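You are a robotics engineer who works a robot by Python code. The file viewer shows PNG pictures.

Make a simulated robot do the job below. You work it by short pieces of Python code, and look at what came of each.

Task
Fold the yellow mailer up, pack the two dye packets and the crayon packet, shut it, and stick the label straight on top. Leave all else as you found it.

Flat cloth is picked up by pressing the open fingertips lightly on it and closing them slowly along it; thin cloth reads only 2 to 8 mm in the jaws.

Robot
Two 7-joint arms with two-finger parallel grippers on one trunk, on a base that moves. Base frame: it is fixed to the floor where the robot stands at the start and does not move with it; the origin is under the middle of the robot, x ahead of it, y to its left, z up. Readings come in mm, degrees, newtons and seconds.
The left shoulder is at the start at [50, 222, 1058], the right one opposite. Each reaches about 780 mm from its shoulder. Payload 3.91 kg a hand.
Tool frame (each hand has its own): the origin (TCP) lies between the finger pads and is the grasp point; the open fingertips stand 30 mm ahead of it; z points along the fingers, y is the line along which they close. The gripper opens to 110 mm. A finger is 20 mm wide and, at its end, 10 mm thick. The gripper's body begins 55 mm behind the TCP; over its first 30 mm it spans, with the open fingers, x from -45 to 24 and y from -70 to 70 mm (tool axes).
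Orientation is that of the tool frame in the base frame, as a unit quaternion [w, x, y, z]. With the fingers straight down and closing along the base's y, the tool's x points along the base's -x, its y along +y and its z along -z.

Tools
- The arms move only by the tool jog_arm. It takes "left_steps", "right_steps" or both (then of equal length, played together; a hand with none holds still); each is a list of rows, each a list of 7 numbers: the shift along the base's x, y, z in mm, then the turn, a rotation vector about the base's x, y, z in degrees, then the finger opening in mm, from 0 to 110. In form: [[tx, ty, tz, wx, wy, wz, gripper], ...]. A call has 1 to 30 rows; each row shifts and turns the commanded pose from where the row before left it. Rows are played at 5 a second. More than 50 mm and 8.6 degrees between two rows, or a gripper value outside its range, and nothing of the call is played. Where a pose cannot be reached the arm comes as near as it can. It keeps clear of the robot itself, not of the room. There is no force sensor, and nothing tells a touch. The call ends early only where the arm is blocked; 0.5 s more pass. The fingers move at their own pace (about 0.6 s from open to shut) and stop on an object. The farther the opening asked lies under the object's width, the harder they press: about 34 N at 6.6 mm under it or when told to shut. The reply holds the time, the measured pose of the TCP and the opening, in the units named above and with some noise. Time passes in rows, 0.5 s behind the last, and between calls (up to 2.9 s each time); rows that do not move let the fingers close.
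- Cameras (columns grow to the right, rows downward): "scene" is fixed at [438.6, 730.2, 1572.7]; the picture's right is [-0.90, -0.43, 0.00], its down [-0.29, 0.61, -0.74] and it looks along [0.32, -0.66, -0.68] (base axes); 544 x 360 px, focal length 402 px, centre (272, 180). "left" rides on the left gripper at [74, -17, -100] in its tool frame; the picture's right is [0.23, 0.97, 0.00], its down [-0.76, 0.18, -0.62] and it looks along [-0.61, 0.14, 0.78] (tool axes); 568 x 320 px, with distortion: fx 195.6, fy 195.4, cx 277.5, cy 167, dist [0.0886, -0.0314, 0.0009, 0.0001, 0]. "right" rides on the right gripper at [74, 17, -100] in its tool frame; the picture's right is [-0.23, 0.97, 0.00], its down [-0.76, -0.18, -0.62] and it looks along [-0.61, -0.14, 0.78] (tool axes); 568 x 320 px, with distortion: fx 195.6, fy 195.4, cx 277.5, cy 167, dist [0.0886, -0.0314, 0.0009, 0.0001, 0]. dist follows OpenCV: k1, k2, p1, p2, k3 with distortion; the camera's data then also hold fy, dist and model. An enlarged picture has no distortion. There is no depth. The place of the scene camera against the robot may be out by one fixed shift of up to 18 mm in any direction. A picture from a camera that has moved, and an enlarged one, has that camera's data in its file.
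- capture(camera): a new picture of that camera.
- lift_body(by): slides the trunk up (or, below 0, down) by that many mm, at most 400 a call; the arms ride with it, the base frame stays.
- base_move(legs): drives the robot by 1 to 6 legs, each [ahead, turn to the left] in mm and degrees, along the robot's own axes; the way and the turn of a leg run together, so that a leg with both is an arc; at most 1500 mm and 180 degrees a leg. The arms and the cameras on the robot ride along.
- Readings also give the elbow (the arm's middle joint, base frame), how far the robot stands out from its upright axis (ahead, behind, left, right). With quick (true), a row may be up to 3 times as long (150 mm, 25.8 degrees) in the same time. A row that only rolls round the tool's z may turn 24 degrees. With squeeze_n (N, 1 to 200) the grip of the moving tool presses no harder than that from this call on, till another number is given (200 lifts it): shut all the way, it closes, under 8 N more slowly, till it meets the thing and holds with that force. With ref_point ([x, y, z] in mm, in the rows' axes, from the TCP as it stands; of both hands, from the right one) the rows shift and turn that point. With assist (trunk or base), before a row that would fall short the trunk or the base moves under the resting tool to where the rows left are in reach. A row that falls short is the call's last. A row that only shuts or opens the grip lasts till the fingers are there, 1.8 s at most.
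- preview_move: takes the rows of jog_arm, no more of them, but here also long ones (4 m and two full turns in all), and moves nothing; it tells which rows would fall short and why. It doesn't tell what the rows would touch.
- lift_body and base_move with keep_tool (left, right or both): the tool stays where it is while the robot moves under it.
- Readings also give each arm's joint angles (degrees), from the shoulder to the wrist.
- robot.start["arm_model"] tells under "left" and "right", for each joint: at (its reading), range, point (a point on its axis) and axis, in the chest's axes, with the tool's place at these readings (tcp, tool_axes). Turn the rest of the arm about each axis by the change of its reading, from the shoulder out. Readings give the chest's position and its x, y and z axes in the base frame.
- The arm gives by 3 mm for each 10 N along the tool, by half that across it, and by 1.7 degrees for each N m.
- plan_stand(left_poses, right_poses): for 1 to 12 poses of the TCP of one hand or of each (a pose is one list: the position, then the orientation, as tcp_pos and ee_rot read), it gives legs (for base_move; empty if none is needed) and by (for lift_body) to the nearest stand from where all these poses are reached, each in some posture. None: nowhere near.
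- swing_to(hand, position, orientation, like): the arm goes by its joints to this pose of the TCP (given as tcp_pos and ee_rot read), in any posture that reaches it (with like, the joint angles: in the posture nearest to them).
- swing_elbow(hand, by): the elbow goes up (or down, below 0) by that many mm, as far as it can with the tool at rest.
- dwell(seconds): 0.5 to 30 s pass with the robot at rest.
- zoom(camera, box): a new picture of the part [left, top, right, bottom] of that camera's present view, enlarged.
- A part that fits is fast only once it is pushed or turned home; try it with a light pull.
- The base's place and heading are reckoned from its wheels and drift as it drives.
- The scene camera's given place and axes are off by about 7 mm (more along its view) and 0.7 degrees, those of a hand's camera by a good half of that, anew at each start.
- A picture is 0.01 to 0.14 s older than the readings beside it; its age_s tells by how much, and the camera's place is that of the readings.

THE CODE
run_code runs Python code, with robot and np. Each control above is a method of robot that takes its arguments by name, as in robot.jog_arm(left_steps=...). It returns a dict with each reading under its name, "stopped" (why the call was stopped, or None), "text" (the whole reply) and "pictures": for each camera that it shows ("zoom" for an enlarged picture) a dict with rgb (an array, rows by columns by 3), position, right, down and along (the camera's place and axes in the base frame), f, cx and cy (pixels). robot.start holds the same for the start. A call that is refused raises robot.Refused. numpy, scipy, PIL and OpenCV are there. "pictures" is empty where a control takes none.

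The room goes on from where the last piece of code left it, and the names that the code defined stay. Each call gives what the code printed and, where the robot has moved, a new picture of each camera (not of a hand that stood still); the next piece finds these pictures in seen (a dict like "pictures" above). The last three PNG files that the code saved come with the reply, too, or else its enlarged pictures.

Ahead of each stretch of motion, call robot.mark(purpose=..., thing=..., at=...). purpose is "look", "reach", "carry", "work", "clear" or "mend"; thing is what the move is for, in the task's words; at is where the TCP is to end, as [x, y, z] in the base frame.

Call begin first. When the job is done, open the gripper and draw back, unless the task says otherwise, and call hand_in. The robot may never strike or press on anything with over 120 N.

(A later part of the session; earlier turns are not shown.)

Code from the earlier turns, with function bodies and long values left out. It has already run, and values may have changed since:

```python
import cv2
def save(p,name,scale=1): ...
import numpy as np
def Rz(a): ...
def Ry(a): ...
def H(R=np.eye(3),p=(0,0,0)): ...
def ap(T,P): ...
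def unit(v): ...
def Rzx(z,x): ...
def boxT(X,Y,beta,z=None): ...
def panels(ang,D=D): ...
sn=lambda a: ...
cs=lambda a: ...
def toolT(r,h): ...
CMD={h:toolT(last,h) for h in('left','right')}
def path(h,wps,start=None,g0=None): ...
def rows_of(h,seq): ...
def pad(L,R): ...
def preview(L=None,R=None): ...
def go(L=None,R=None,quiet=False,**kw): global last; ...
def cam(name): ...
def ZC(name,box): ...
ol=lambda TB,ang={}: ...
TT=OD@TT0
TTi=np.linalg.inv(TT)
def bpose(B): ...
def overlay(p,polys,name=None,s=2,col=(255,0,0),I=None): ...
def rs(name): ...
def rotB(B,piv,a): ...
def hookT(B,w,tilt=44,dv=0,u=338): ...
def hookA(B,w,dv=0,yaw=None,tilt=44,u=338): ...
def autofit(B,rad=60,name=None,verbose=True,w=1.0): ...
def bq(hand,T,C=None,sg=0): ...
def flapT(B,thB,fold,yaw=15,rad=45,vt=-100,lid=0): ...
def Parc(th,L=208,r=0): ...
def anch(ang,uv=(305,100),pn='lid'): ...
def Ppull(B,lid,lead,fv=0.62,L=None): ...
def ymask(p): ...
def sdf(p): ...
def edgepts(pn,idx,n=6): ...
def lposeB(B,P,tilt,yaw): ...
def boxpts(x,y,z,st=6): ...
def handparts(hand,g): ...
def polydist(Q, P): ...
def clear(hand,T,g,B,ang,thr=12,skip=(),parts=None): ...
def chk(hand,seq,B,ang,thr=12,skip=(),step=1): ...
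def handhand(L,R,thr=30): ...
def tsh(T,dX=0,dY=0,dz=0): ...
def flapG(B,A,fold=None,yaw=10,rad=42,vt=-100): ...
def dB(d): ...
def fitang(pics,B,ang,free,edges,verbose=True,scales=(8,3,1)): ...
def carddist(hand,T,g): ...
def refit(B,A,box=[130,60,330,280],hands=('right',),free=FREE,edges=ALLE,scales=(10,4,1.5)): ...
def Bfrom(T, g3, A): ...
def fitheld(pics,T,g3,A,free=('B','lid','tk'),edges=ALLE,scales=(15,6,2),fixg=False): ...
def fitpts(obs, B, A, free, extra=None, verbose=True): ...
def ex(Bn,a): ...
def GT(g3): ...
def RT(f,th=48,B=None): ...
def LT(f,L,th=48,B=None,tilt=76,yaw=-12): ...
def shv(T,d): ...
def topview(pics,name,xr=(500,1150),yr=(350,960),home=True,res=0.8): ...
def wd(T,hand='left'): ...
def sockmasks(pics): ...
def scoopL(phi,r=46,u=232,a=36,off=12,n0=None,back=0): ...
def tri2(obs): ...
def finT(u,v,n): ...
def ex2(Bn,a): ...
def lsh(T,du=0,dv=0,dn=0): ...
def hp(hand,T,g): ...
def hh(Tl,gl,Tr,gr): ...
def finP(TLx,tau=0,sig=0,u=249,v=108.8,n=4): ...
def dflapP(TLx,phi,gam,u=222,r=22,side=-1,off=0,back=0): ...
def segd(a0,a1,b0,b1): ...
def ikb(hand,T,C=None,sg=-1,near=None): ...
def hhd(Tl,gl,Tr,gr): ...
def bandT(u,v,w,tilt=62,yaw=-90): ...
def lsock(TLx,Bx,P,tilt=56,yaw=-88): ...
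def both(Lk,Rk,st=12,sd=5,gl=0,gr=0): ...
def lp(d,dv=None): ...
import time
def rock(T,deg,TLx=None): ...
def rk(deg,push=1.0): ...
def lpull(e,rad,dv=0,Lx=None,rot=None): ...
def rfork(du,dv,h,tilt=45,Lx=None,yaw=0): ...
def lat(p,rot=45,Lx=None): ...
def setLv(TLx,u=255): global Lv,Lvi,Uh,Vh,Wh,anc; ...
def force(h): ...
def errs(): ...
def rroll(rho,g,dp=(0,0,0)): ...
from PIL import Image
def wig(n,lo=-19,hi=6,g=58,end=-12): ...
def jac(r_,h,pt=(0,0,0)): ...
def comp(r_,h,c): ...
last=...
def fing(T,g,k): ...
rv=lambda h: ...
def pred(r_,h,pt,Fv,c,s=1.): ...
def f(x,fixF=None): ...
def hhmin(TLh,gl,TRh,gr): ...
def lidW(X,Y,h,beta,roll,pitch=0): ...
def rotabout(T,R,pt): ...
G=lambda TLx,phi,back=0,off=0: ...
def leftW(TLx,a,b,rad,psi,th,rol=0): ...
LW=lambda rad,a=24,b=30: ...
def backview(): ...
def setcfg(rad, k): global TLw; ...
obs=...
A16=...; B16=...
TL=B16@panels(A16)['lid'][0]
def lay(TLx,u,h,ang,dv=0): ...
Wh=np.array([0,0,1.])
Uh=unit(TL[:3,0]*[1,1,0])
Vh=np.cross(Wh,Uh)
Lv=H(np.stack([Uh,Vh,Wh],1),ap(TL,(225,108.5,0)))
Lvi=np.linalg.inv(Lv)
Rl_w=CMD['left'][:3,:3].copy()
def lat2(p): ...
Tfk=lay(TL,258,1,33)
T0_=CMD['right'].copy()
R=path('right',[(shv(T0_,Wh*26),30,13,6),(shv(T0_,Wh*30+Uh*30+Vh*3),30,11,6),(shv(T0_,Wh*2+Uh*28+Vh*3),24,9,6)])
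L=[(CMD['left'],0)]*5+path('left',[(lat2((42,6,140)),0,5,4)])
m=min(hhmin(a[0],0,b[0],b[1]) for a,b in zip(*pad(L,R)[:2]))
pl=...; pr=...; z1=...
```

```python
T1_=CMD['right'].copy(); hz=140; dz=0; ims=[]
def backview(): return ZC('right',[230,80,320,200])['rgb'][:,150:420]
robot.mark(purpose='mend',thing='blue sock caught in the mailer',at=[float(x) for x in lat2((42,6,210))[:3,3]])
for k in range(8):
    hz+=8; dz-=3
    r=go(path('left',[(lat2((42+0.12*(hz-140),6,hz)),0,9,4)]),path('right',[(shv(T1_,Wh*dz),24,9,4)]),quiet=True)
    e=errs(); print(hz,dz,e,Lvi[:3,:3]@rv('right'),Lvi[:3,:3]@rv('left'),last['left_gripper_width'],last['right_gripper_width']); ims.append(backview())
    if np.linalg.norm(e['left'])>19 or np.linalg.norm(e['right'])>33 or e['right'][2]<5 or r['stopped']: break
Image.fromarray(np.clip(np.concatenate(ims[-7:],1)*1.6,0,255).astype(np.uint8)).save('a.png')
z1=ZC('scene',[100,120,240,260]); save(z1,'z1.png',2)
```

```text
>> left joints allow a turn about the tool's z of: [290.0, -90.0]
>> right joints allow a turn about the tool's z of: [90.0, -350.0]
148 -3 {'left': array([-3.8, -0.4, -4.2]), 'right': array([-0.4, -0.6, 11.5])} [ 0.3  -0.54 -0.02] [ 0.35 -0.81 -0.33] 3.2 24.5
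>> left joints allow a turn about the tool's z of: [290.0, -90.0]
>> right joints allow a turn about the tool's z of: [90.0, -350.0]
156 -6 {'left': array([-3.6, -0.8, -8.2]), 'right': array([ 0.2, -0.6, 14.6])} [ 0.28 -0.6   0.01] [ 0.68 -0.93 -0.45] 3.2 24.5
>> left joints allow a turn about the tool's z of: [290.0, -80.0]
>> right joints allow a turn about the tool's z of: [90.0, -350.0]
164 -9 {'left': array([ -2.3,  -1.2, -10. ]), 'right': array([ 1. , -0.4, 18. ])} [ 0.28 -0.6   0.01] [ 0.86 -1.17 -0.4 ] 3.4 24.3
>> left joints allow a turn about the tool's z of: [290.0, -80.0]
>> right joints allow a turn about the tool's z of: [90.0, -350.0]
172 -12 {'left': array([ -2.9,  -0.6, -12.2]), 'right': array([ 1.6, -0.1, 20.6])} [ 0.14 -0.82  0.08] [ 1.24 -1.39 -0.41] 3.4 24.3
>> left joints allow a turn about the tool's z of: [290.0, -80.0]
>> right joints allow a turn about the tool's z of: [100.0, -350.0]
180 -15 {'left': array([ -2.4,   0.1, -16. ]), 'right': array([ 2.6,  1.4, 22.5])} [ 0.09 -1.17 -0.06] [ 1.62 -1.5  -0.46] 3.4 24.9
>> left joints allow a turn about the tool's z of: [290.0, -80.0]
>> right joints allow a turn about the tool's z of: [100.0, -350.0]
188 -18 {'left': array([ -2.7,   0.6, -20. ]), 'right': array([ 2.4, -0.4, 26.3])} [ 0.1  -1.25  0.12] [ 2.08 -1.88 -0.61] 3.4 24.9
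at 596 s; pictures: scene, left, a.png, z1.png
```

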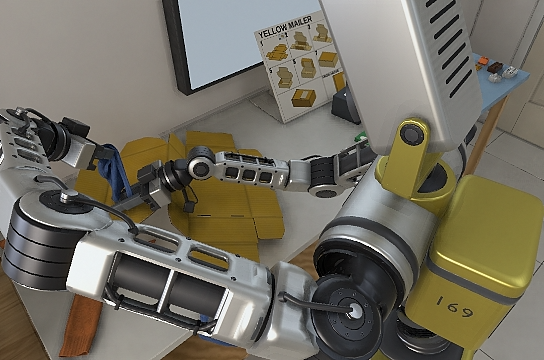

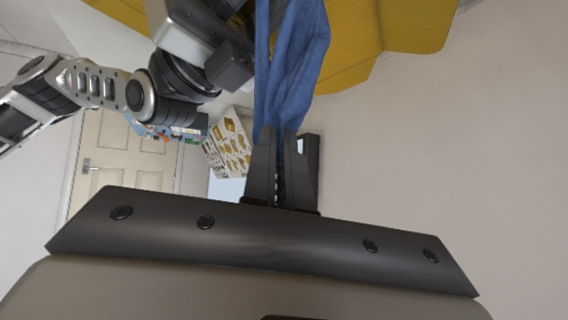

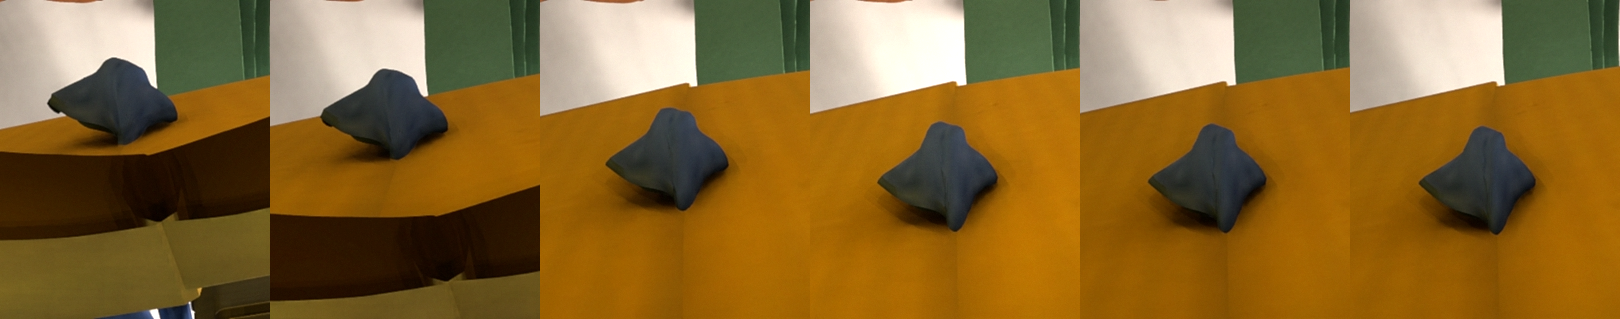

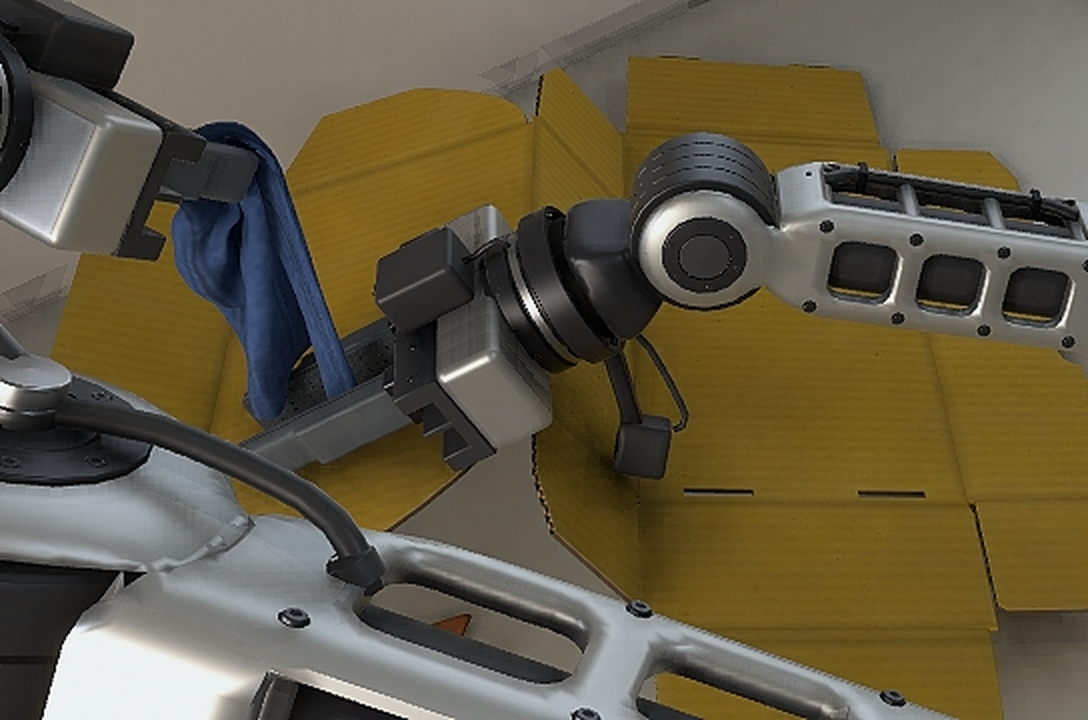

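```python
p0=np.array([42+0.12*(hz-140),6,hz]); 
def lean(d): 
    a=np.array([0,0,5.]); return a+Ry(d)@(p0-a)
robot.mark(purpose='mend',thing='blue sock caught in the mailer',at=[float(x) for x in lat2(lean(16))[:3,3]])
print(wd(lat2(lean(16)),'left'))
def bv(): return ZC('right',[240,95,310,185])['rgb'][:,130:440]
ims=[bv()]
r=go(path('left',[(lat2(lean(8)),0,7,4),(lat2(lean(16)),0,7,4)]),None,quiet=True); print(errs(),last['left_gripper_width']); ims.append(bv())
for k in range(2):
    t0=time.time(); r=robot.dwell(seconds=15); last=r; print(errs(),last['left_gripper_width'],time.time()-t0); ims.append(bv())
Image.fromarray(np.clip(np.concatenate(ims,1)*1.6,0,255).astype(np.uint8)).save('a.png')
z1=ZC('scene',[100,120,240,260]); save(z1,'z1.png',2)
```

```text
566.9690681761332
>> left joints allow a turn about the tool's z of: [270.0, -80.0]
{'left': array([-5.9,  1.5, -6.1]), 'right': array([ 5.8, -0.3, 21.3])} 2.9
{'left': array([-5.9,  1.5, -6.1]), 'right': array([ 5.8, -0.1, 21.3])} 2.9 82.82001233100891
{'left': array([-5.8,  1.4, -6.1]), 'right': array([ 5.7, -0. , 21.3])} 2.9 83.88847780227661
at 629 s; pictures: scene, right, left, a.png, z1.png
```

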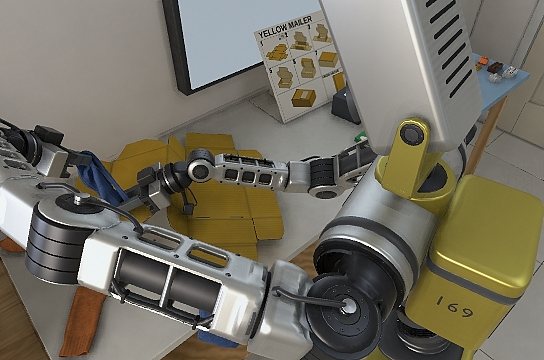

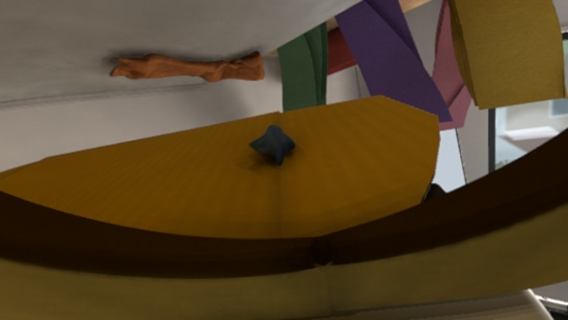

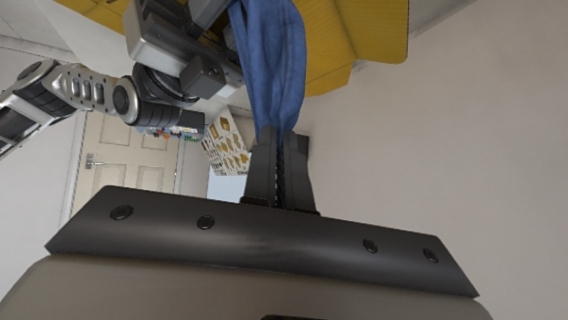

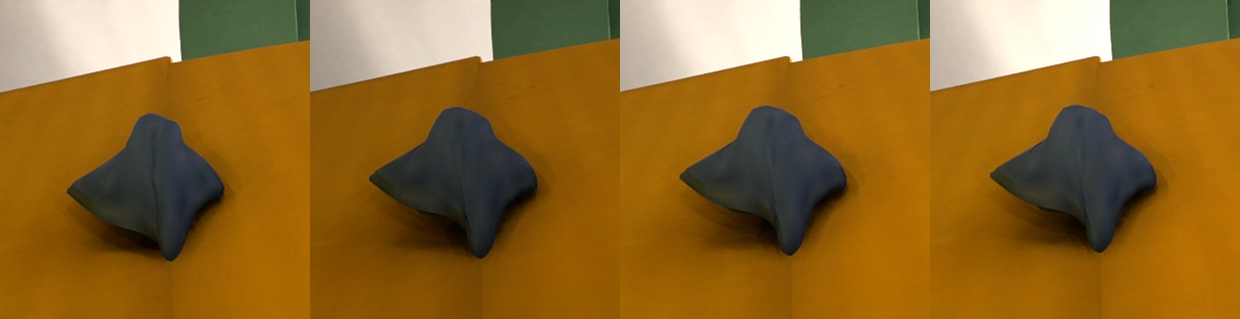

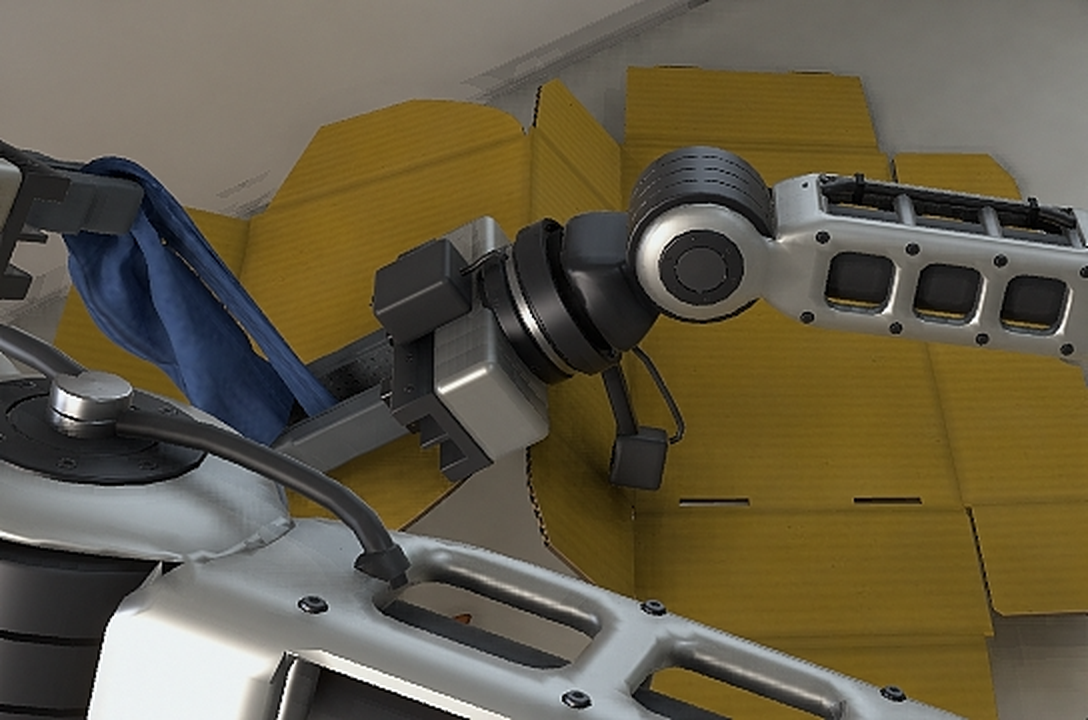

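```python
obs=[(z1,(970,508),'base',(-77,116)),(z1,(634,507),'base',(77,116)),(z1,(892,156),'base',(-77,-116)),(z1,(990,636),'oL',(-77.5,197)),(z1,(628,67),'iR',(71,-280)),(z1,(861,78),'iR',(-71,-280)),(z1,(530,135),'lid',(155.5,-108.5)),(z1,(247,221),'lid',(305,-106))]
A17,B17=fitpts(obs,boxT(795,440,63,815),dict(B=70,lid=-85,dL=0,tk=36),['du','dv','db','dw','ry','rx','B','lid']); TL=B17@panels(A17)['lid'][0]
print(bpose(B17),'anchor',ap(TTi@TL,(235,108.5,0)),'tab',ap(TTi@B17,(40,283,0)))
ps=cam('scene'); overlay(ps,ol(B17,A17),'s.png')
```

```text
{'du': 13.5, 'dv': 7.2, 'db': -4.3, 'dw': 21.7, 'ry': -10.8, 'rx': 4.3, 'B': 48.2, 'lid': -71.0} res [-6.  0.  0.  3. 11. 73.  2. -4.  0. -1. -1. -1. -5. -1.  1. -1.]
[794.72 455.26  58.2  836.66] anchor [806.18 674.58 909.87] tab [573.48 633.64 867.03]
at 629 s; pictures: s.png
```

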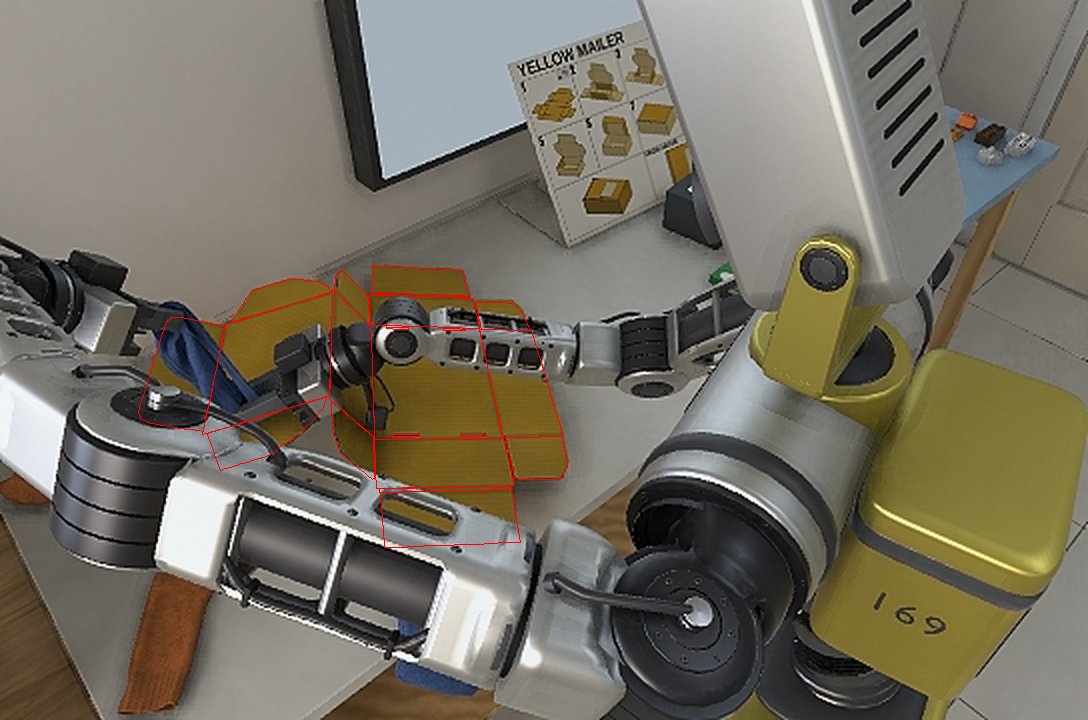

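```python
c0=np.array([795,455,0.]); Mv=TT@H(np.eye(3),(820,352,0))@H(Rz(10))@H(np.eye(3),-c0)@TTi
La=lat2(np.array([0,0,5.])+(lean(3)-np.array([0,0,5.]))*0.80); Ra=shv(T1_,Wh*-10)
L,R=both([La,Mv@La],[Ra,Mv@Ra],st=12,sd=3,gl=0,gr=24)
print(len(L)); handhand(L,R); preview(L,R)
m=min(hhmin(a[0],0,b[0],b[1]) for a,b in zip(L,R))
if m>20:
    robot.mark(purpose='mend',thing='blue sock caught in the mailer',at=[float(x) for x in R[-1][0][:3,3]])
    r=go(L,R); Lv=Mv@Lv; Lvi=np.linalg.inv(Lv); Uh,Vh=Lv[:3,0].copy(),Lv[:3,1].copy(); Rl_w=Mv[:3,:3]@Rl_w; print(errs())
    z1=ZC('scene',[130,120,320,280]); save(z1,'z1.png',2); ps=cam('scene'); save(ps,'s.png',2)
```

```text
14
hand-hand min 69 at row 9
preview 14 rows: every row is in reach
>> left joints allow a turn about the tool's z of: [320.0, -80.0]
>> right joints allow a turn about the tool's z of: [200.0, -160.0]
left tcp [ 959.5  243.3 1062.7] err [-2.46 -1.99 -1.23] rot err [-0.3  -0.18 -0.09] grip 2.9 q [120.7, 21.4, -132.3, 83.0, -11.4, 29.3, 113.0]
right tcp [960.7 223.7 919.4] err [-0.39 -0.83  6.95] rot err [ 0.27 -0.25 -0.36] grip 23.1 q [34.7, 20.3, -37.0, 88.6, 67.1, -42.9, -26.8]
t 632.7 chest [409.5, 301.6, 1154.8] stopped None
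{'left': array([-3.1,  0.5, -1.2]), 'right': array([-0.9, -0.3,  6.9])}
at 633 s; pictures: scene, right, left, z1.png, s.png
```

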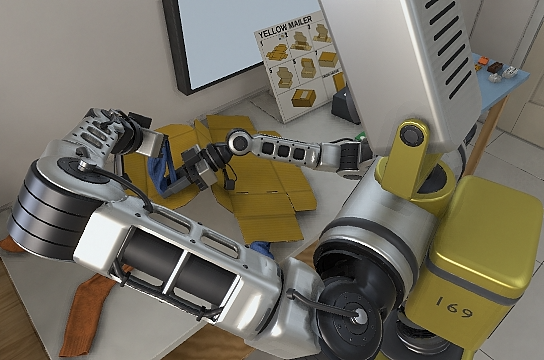

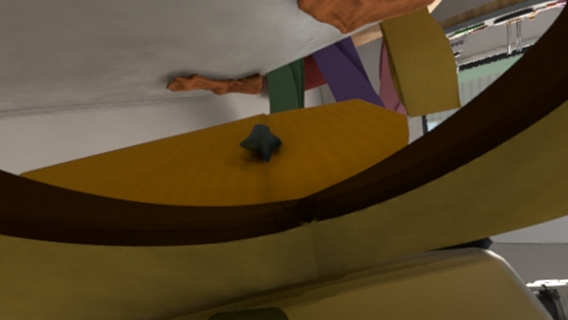

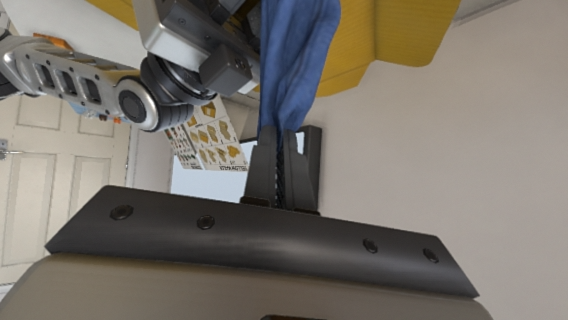

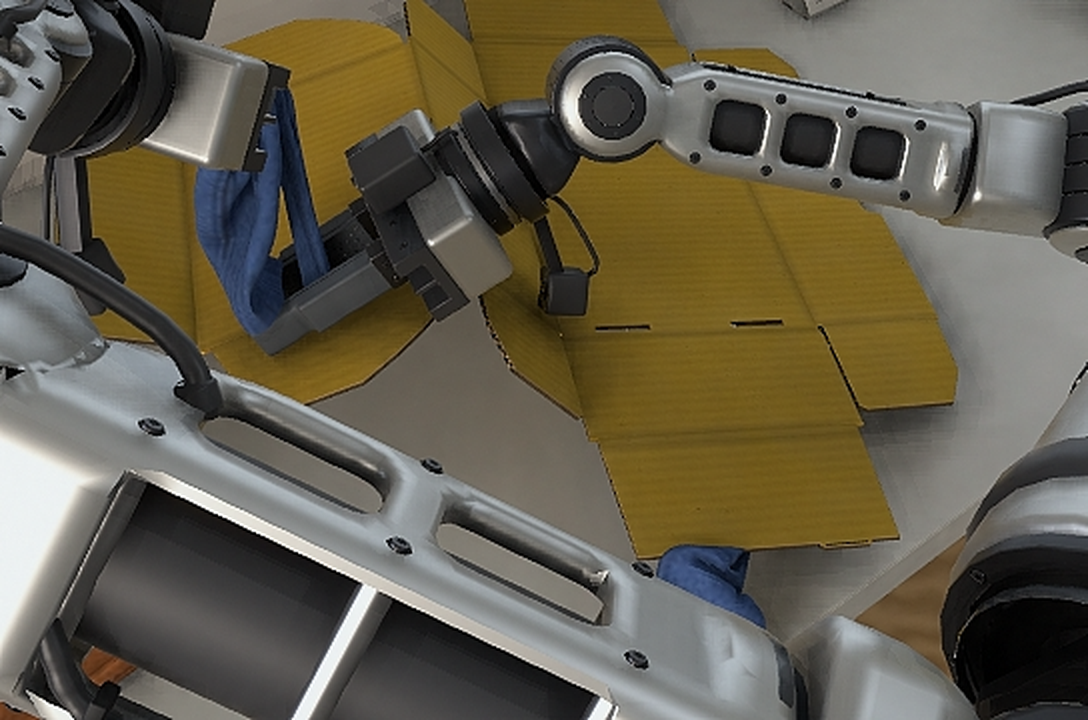

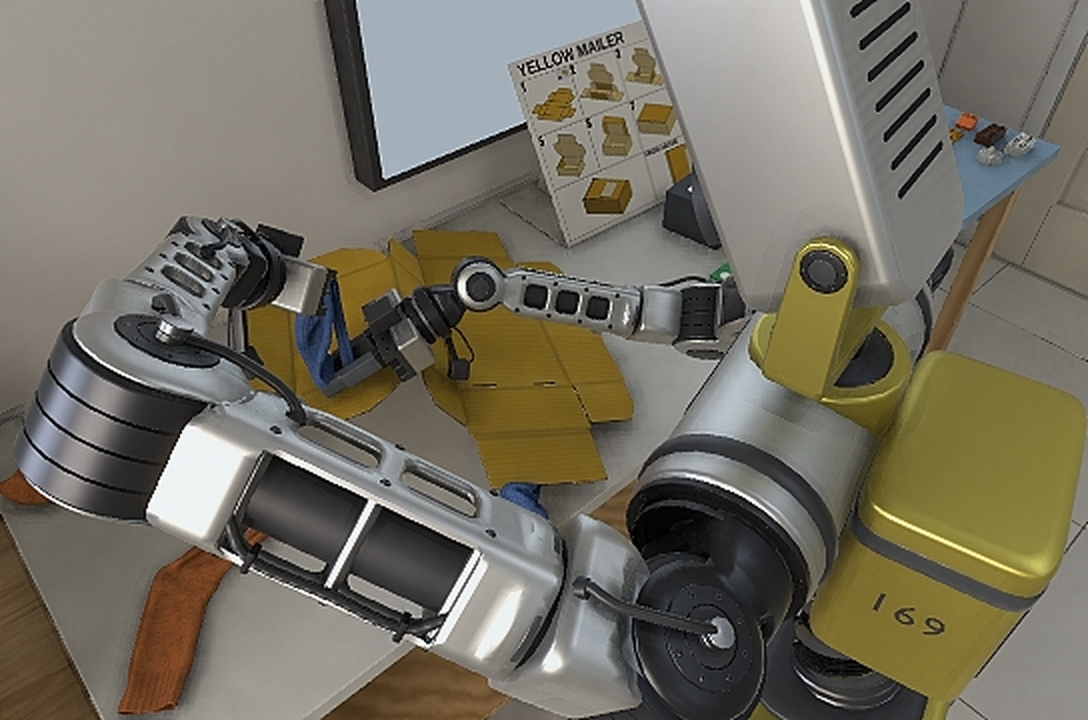

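```python
Bt=boxT(820,350,68)
def pressT(B,u,v,h,tilt=15):
    R=Rzx(np.array([sn(tilt),0,-cs(tilt)]),np.array([-cs(tilt),0,-sn(tilt)]))
    return B@H(R,np.array([u,v,h])-R@np.array([10,0,30.]))
T0_=CMD['right'].copy()
Ra=shv(T0_,Wh*30-Uh*10); Rb=shv(T0_,Wh*62-Uh*85); Rc_=pressT(Bt,35,95,95,25)
R=path('right',[(Ra,26,12,6),(Rb,20,22,6),(Rc_,0,22,8)])
L=path('left',[(lat2((52,2,112)),0,12,4),(None,0,5),(None,0,5),(None,0,5),(lat2((75,2,70)),0,10,4)])
print(len(L),len(R)); handhand(L,R); preview(L,R)
m=min(hhmin(a[0],0,b[0],b[1]) for a,b in zip(*pad(L,R)[:2]))
if m>14:
    robot.mark(purpose='mend',thing='blue sock caught in the mailer',at=[float(x) for x in R[-1][0][:3,3]])
    r=go(L,R); print(errs())
    z1=ZC('scene',[130,120,320,280]); save(z1,'z1.png',2); pr=cam('right'); pl=cam('left'); save(pr,'r.png',2); save(pl,'l.png',2)
```

```text
12 13
hand-hand min 43 at row 2
preview 13 rows: every row is in reach
>> left joints allow a turn about the tool's z of: [310.0, -90.0]
>> right joints allow a turn about the tool's z of: [190.0, -180.0]
left tcp [982.5 263.5 984. ] err [-1.15 -1.52 -0.73] rot err [-0.2   0.17 -0.33] grip 2.9 q [108.2, 23.2, -130.3, 77.0, -12.8, 28.3, 104.3]
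right tcp [844.9 102.4 929.4] err [-0.91 -0.99  0.37] rot err [ 0.23 -0.08 -0.31] grip 0.0 q [44.5, 41.4, -42.3, 112.0, 63.5, -87.5, -1.2]
t 636.7 chest [409.4, 301.6, 1154.8] stopped None
{'left': array([-1.9, -0.2, -0.7]), 'right': array([-1.3,  0. ,  0.4])}
at 637 s; pictures: scene, right, left, z1.png, r.png, l.png
```

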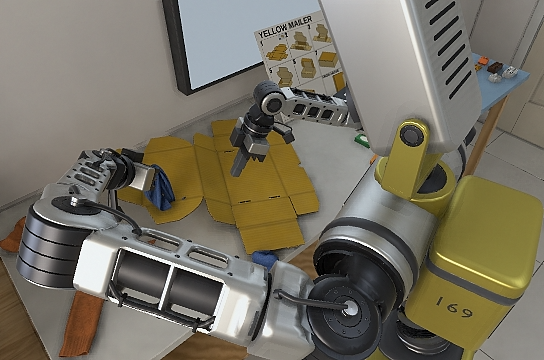

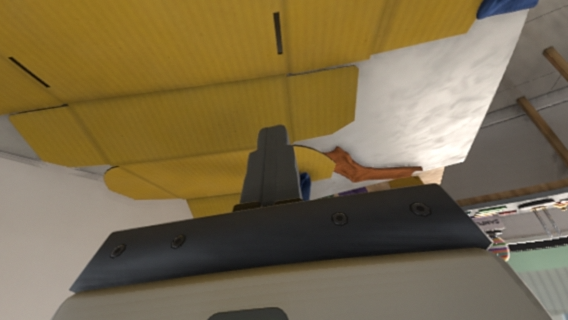

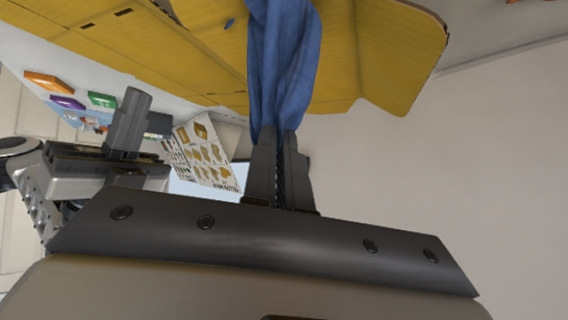

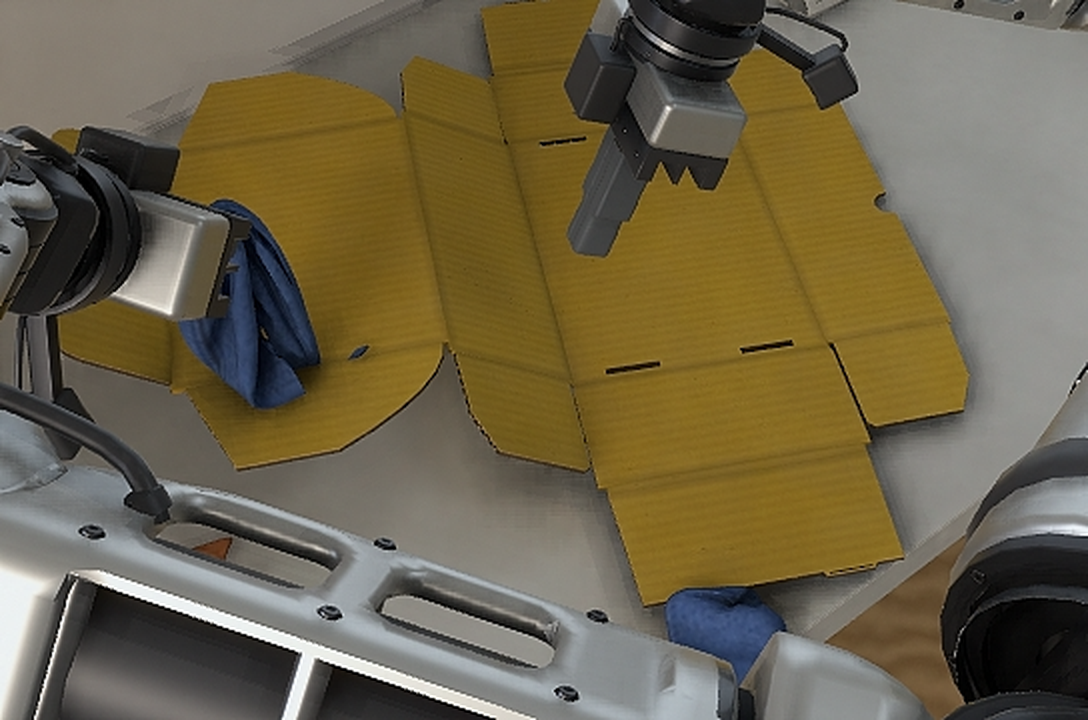

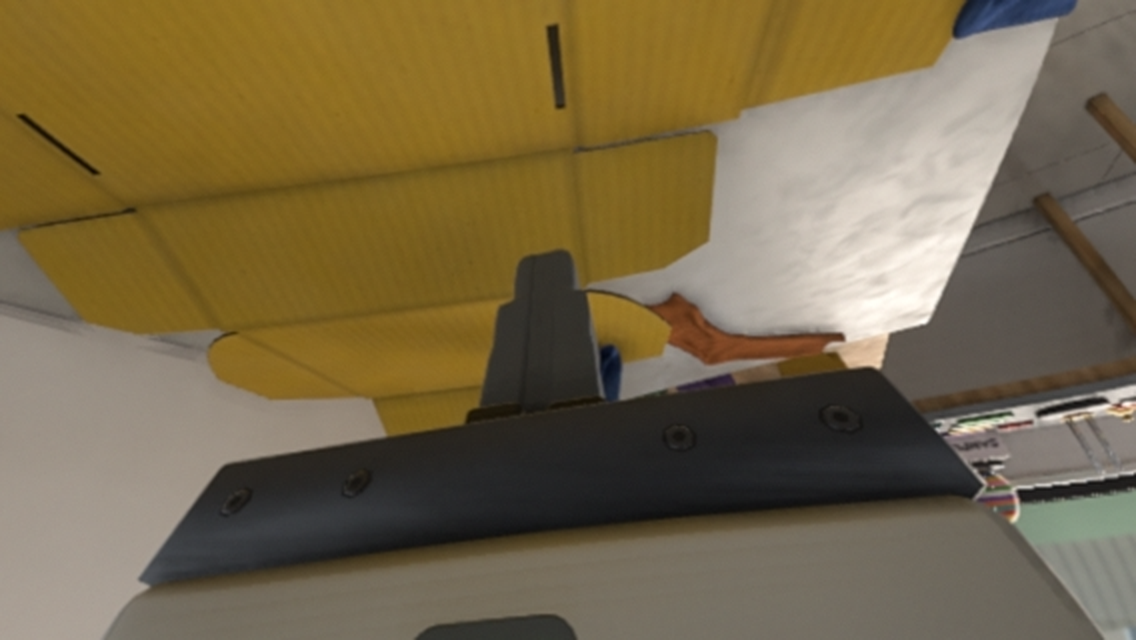

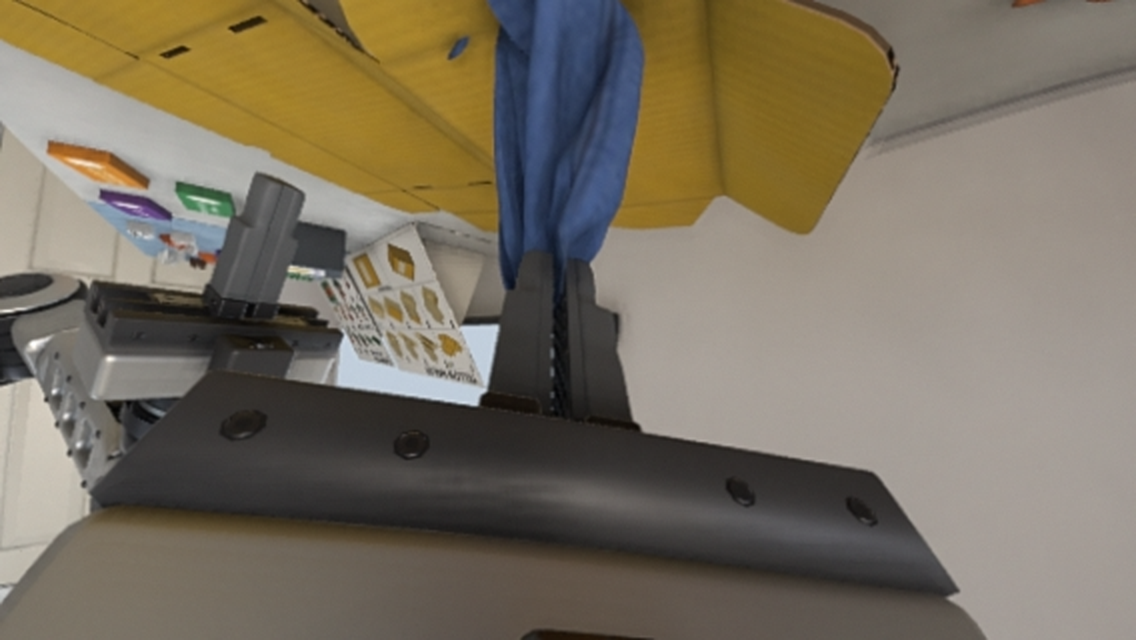

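```python
obs=[(z1,(572,384),'base',(77,116)),(z1,(831,343),'base',(-77,116)),(z1,(506,141),'base',(77,-116)),(z1,(903,557),'iL',(-71,280)),(z1,(644,606),'iL',(71,280)),(z1,(445,342),'lid',(155.5,108.5)),(z1,(398,117),'lid',(155.5,-108.5)),(z1,(171,390),'lid',(305,108.5)),
(pr,(577,151),'base',(77,116)),(pr,(134,210),'base',(77,-116)),(pr,(935,64),'iL',(71,280)),(pl,(724,195),'lid',(305,-106))]
A17,B17=fitpts(obs,Bt,dict(B=50,lid=-55,dL=0,tk=36),['du','dv','db','dw','ry','rx','B','lid']); TL=B17@panels(A17)['lid'][0]
q=bpose(B17); print(q,'anchor',ap(TTi@TL,(235,108.5,0)),'tab',ap(TTi@B17,(40,283,0)),'left in box',ap(np.linalg.inv(B17)@CMD['left'],(0,0,15)))
Bf=boxT(q[0],q[1],q[2]); 
R_lb=np.linalg.inv(Bf)[:3,:3]@CMD['left'][:3,:3]; print(R_lb)
def lalong(d,yaw,rot,e=9,az=3.5):
    p=np.array([77,100,0])+(158+d)*np.array([cs(e)*cs(az),cs(e)*sn(az),sn(e)])
    R=Rz(yaw)@Ry(rot)@Rz(24)@R_lb
    return Bf@H(R,p-R@np.array([0,0,15.]))
for d in (170,260):
  for yaw in (0,20,35):
    for rot in (50,65):
        T=lalong(d,yaw,rot); print(d,yaw,rot,ap(TTi@T,(0,0,15)).round(0),round(wd(T,'left')),'pull',(T[:3,:3].T@-Bf[:3,0]).round(2),'z',(TTi@T)[:3,2].round(2),clear('left',T,0,Bf,dict(B=9,tk=30),12))
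```

```text
{'du': -23.4, 'dv': 3.4, 'db': -4.8, 'dw': 6.6, 'ry': -2.7, 'rx': 0.3, 'B': 29.9, 'lid': -31.9} res [-0.  0. -4.  1.  1.  2.  2. -1. -1. -1.  2.  3.  3. -2. -0.  3. -4. -5. -0.  1.  1.  3.  4.  4.]
[808.1  329.59  63.16 810.16] anchor [811.96 577.01 857.76] tab [573.58 492.92 814.01] left in box [259.01 119.16 152.83]
[[ 0.44  0.83 -0.35]
 [ 0.51 -0.55 -0.66]
 [-0.74  0.11 -0.66]]
170 0 50 [882. 741. 855.] 636 pull [ 0.45 -0.71  0.54] z [ 0.42 -0.82 -0.38] []
170 0 65 [882. 741. 855.] 660 pull [ 0.59 -0.51  0.62] z [ 0.39 -0.89 -0.23] [('body', 'table', -2)]
170 20 50 [882. 741. 855.] 577 pull [ 0.64 -0.73  0.25] z [ 0.68 -0.63 -0.38] []
170 20 65 [882. 741. 855.] 597 pull [ 0.78 -0.54  0.33] z [ 0.67 -0.71 -0.23] [('body', 'table', -2)]
170 35 50 [882. 741. 855.] 539 pull [ 0.73 -0.68  0.01] z [ 0.82 -0.43 -0.38] []
170 35 65 [882. 741. 855.] 556 pull [ 0.85 -0.52  0.08] z [ 0.83 -0.51 -0.23] [('body', 'table', -2)]
260 0 50 [917. 823. 869.] 697 pull [ 0.45 -0.71  0.54] z [ 0.42 -0.82 -0.38] []
260 0 65 [917. 823. 869.] 720 pull [ 0.59 -0.51  0.62] z [ 0.39 -0.89 -0.23] []
260 20 50 [917. 823. 869.] 635 pull [ 0.64 -0.73  0.25] z [ 0.68 -0.63 -0.38] []
260 20 65 [917. 823. 869.] 655 pull [ 0.78 -0.54  0.33] z [ 0.67 -0.71 -0.23] []
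260 35 50 [917. 823. 869.] 594 pull [ 0.73 -0.68  0.01] z [ 0.82 -0.43 -0.38] []
260 35 65 [917. 823. 869.] 610 pull [ 0.85 -0.52  0.08] z [ 0.83 -0.51 -0.23] []
at 637 s; pictures: none, as the robot has not moved
```

```python
LA=lambda d,e=12:lalong(d,45,55,e=e)
Lv=Bf@H(np.eye(3),(235,108.5,0)); Lvi=np.linalg.inv(Lv)
Tp=lambda h:pressT(Bf,48,98,h,12)
R=path('right',[(Tp(22),0,20,6),(Tp(0),0,10,6),(Tp(-22),0,7,6)])
L=[(CMD['left'],0)]*5+path('left',[(lalong(75,22,25,e=27),0,14,6),(LA(112,14),0,14,6),(LA(140),0,10,6)])
print(len(L),len(R)); handhand(L,R); preview(L,R); print(wd(LA(255),'left')); chk('right',R[:8],B17,A17,thr=10,skip=('base',))
pv=robot.preview_move(left_steps=rows_of('left',L[::2]+[(LA(200),0),(LA(250),0)]))['text']; print(pv)
if 'every row' in pv:
    robot.mark(purpose='mend',thing='blue sock caught in the mailer',at=[float(x) for x in L[-1][0][:3,3]])
    r=go(L,R); print(errs())
    z1=ZC('scene',[110,140,300,280]); save(z1,'z1.png',2); pr=cam('right'); pl=cam('left'); save(pr,'r.png',2); save(pl,'l.png',2)
```

```text
24 11
hand-hand min 142 at row 13
preview 24 rows: every row is in reach
561.3989386514398
right 5 [('f+', 'B', 9), ('f+', 'oL', 10), ('f+', 'table', 9), ('f-', 'B', 9), ('f-', 'table', 9)]
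right 6 [('f+', 'oL', 9), ('f+', 'table', 1), ('f-', 'table', 1)]
right 7 [('f+', 'oL', 9), ('f+', 'table', -4), ('f-', 'table', -4)]
every row is in reach
>> left joints allow a turn about the tool's z of: [360.0, -190.0]
>> right joints allow a turn about the tool's z of: [210.0, -180.0]
left tcp [1054.   330.3  868.1] err [-9.82 -9.03 -1.5 ] rot err [-0.24 -0.14 -1.45] grip 2.8 q [60.8, 33.7, -85.7, 71.4, -7.8, -3.8, 131.4]
right tcp [849.6 109.8 834.1] err [ 1.61  1.75 22.06] rot err [ 0.53 -1.29  0.14] grip 0.0 q [42.8, 33.7, -52.3, 99.2, 52.7, -87.7, 1.1]
t 642.0 chest [405.1, 302.8, 1154.7] stopped None
{'left': array([-13.3,  -0.4,  -1.5]), 'right': array([ 2.4,  0.3, 22.1])}
at 642 s; pictures: scene, right, left, z1.png, r.png, l.png
```

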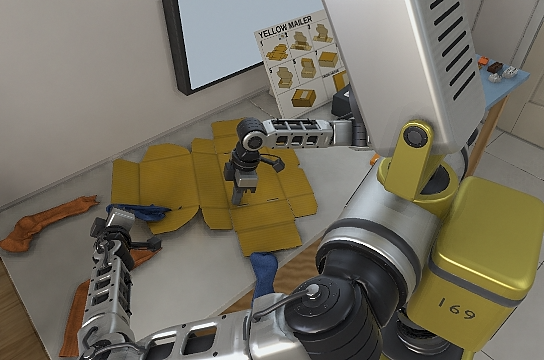

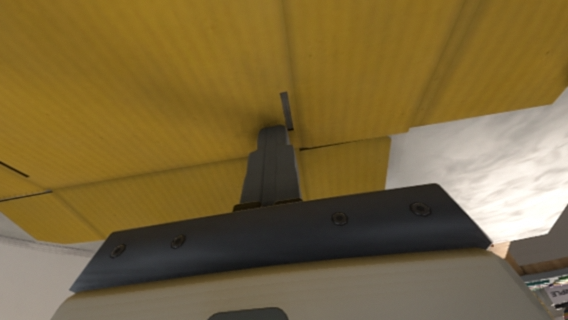

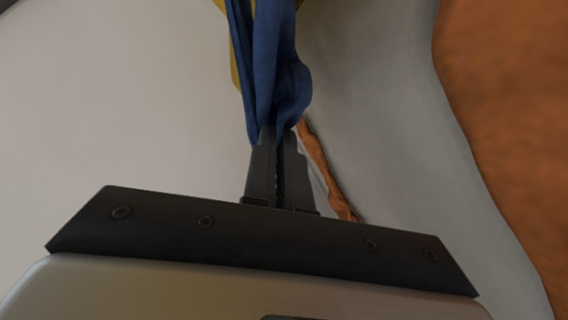

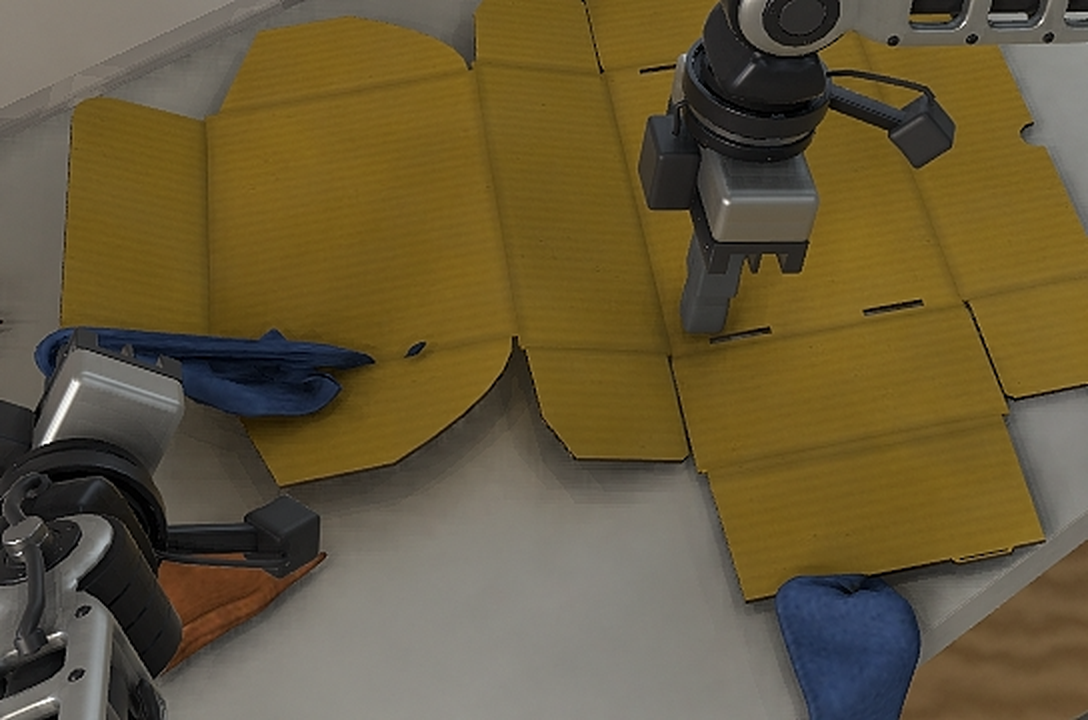

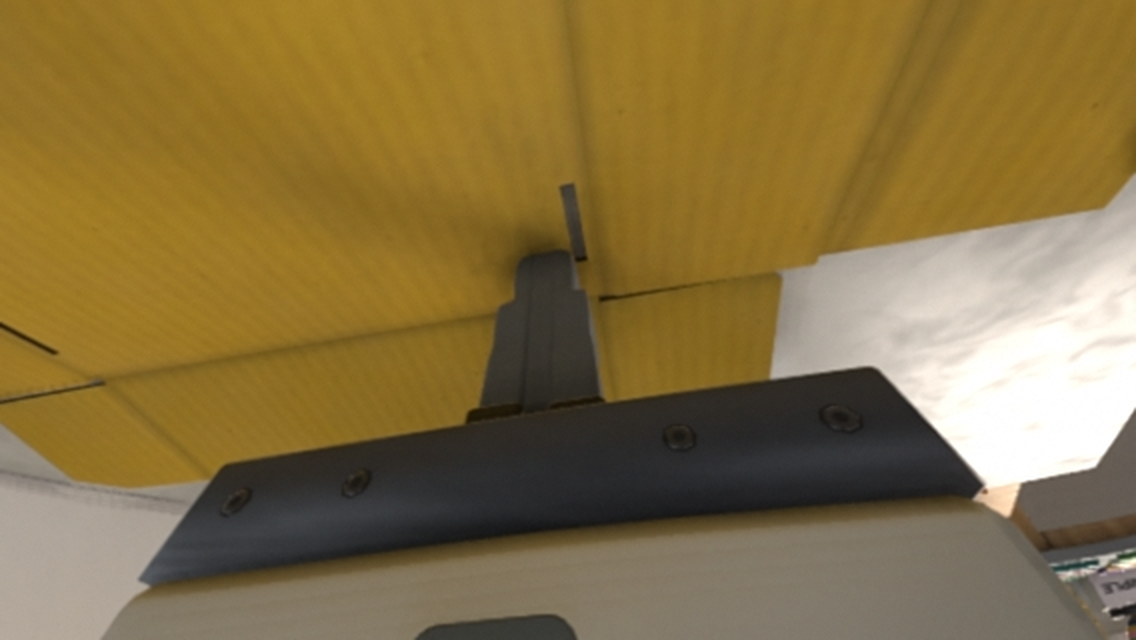

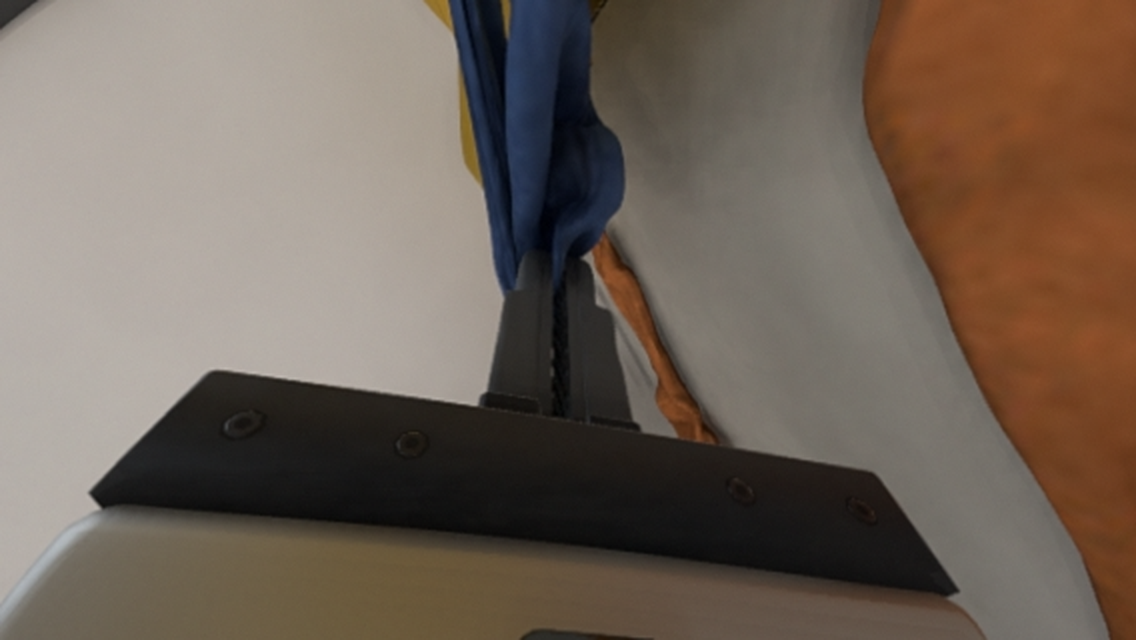

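```python
def cv(): return ZC('scene',[160,196,206,214])
def strip(zs,name='a.png'): 
    Image.fromarray(np.concatenate([cv2.resize(z['rgb'][105:255],None,fx=2,fy=2) for z in zs],0)).save(name)
import cv2
zs=[cv()]
robot.mark(purpose='mend',thing='blue sock caught in the mailer',at=[float(x) for x in LA(156)[:3,3]])
dcur=156
r=go(path('left',[(None,0,5),(LA(dcur),0,6,4)]),path('right',[(Tp(-29),0,7,6)])); print(errs()); zs.append(cv())
r=robot.dwell(seconds=20); last=r; print(errs(),last['left_gripper_width']); zs.append(cv())
strip(zs); save(cam('right'),'r.png',1)
```

```text
>> left joints allow a turn about the tool's z of: [360.0, -190.0]
>> right joints allow a turn about the tool's z of: [210.0, -180.0]
left tcp [1061.3  336.7  871.9] err [-13.71 -13.56  -1.03] rot err [-0.38  0.09 -2.35] grip 2.8 q [62.1, 33.7, -86.8, 69.1, -6.9, -0.6, 131.5]
right tcp [851.9 110.6 834.7] err [ 3.91  2.55 29.66] rot err [ 0.83 -2.03 -0.1 ] grip 0.0 q [42.5, 33.8, -52.2, 99.3, 52.4, -86.9, 1.1]
t 643.2 chest [405.4, 303.0, 1153.7] stopped None
{'left': array([-19.2,  -1.3,  -1. ]), 'right': array([ 4.6, -0.6, 29.7])}
{'left': array([-16.9,  -2. ,  -1.9]), 'right': array([ 6.5, -0.9, 28. ])} 2.8
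at 664 s; pictures: scene, right, left, a.png, r.png
```

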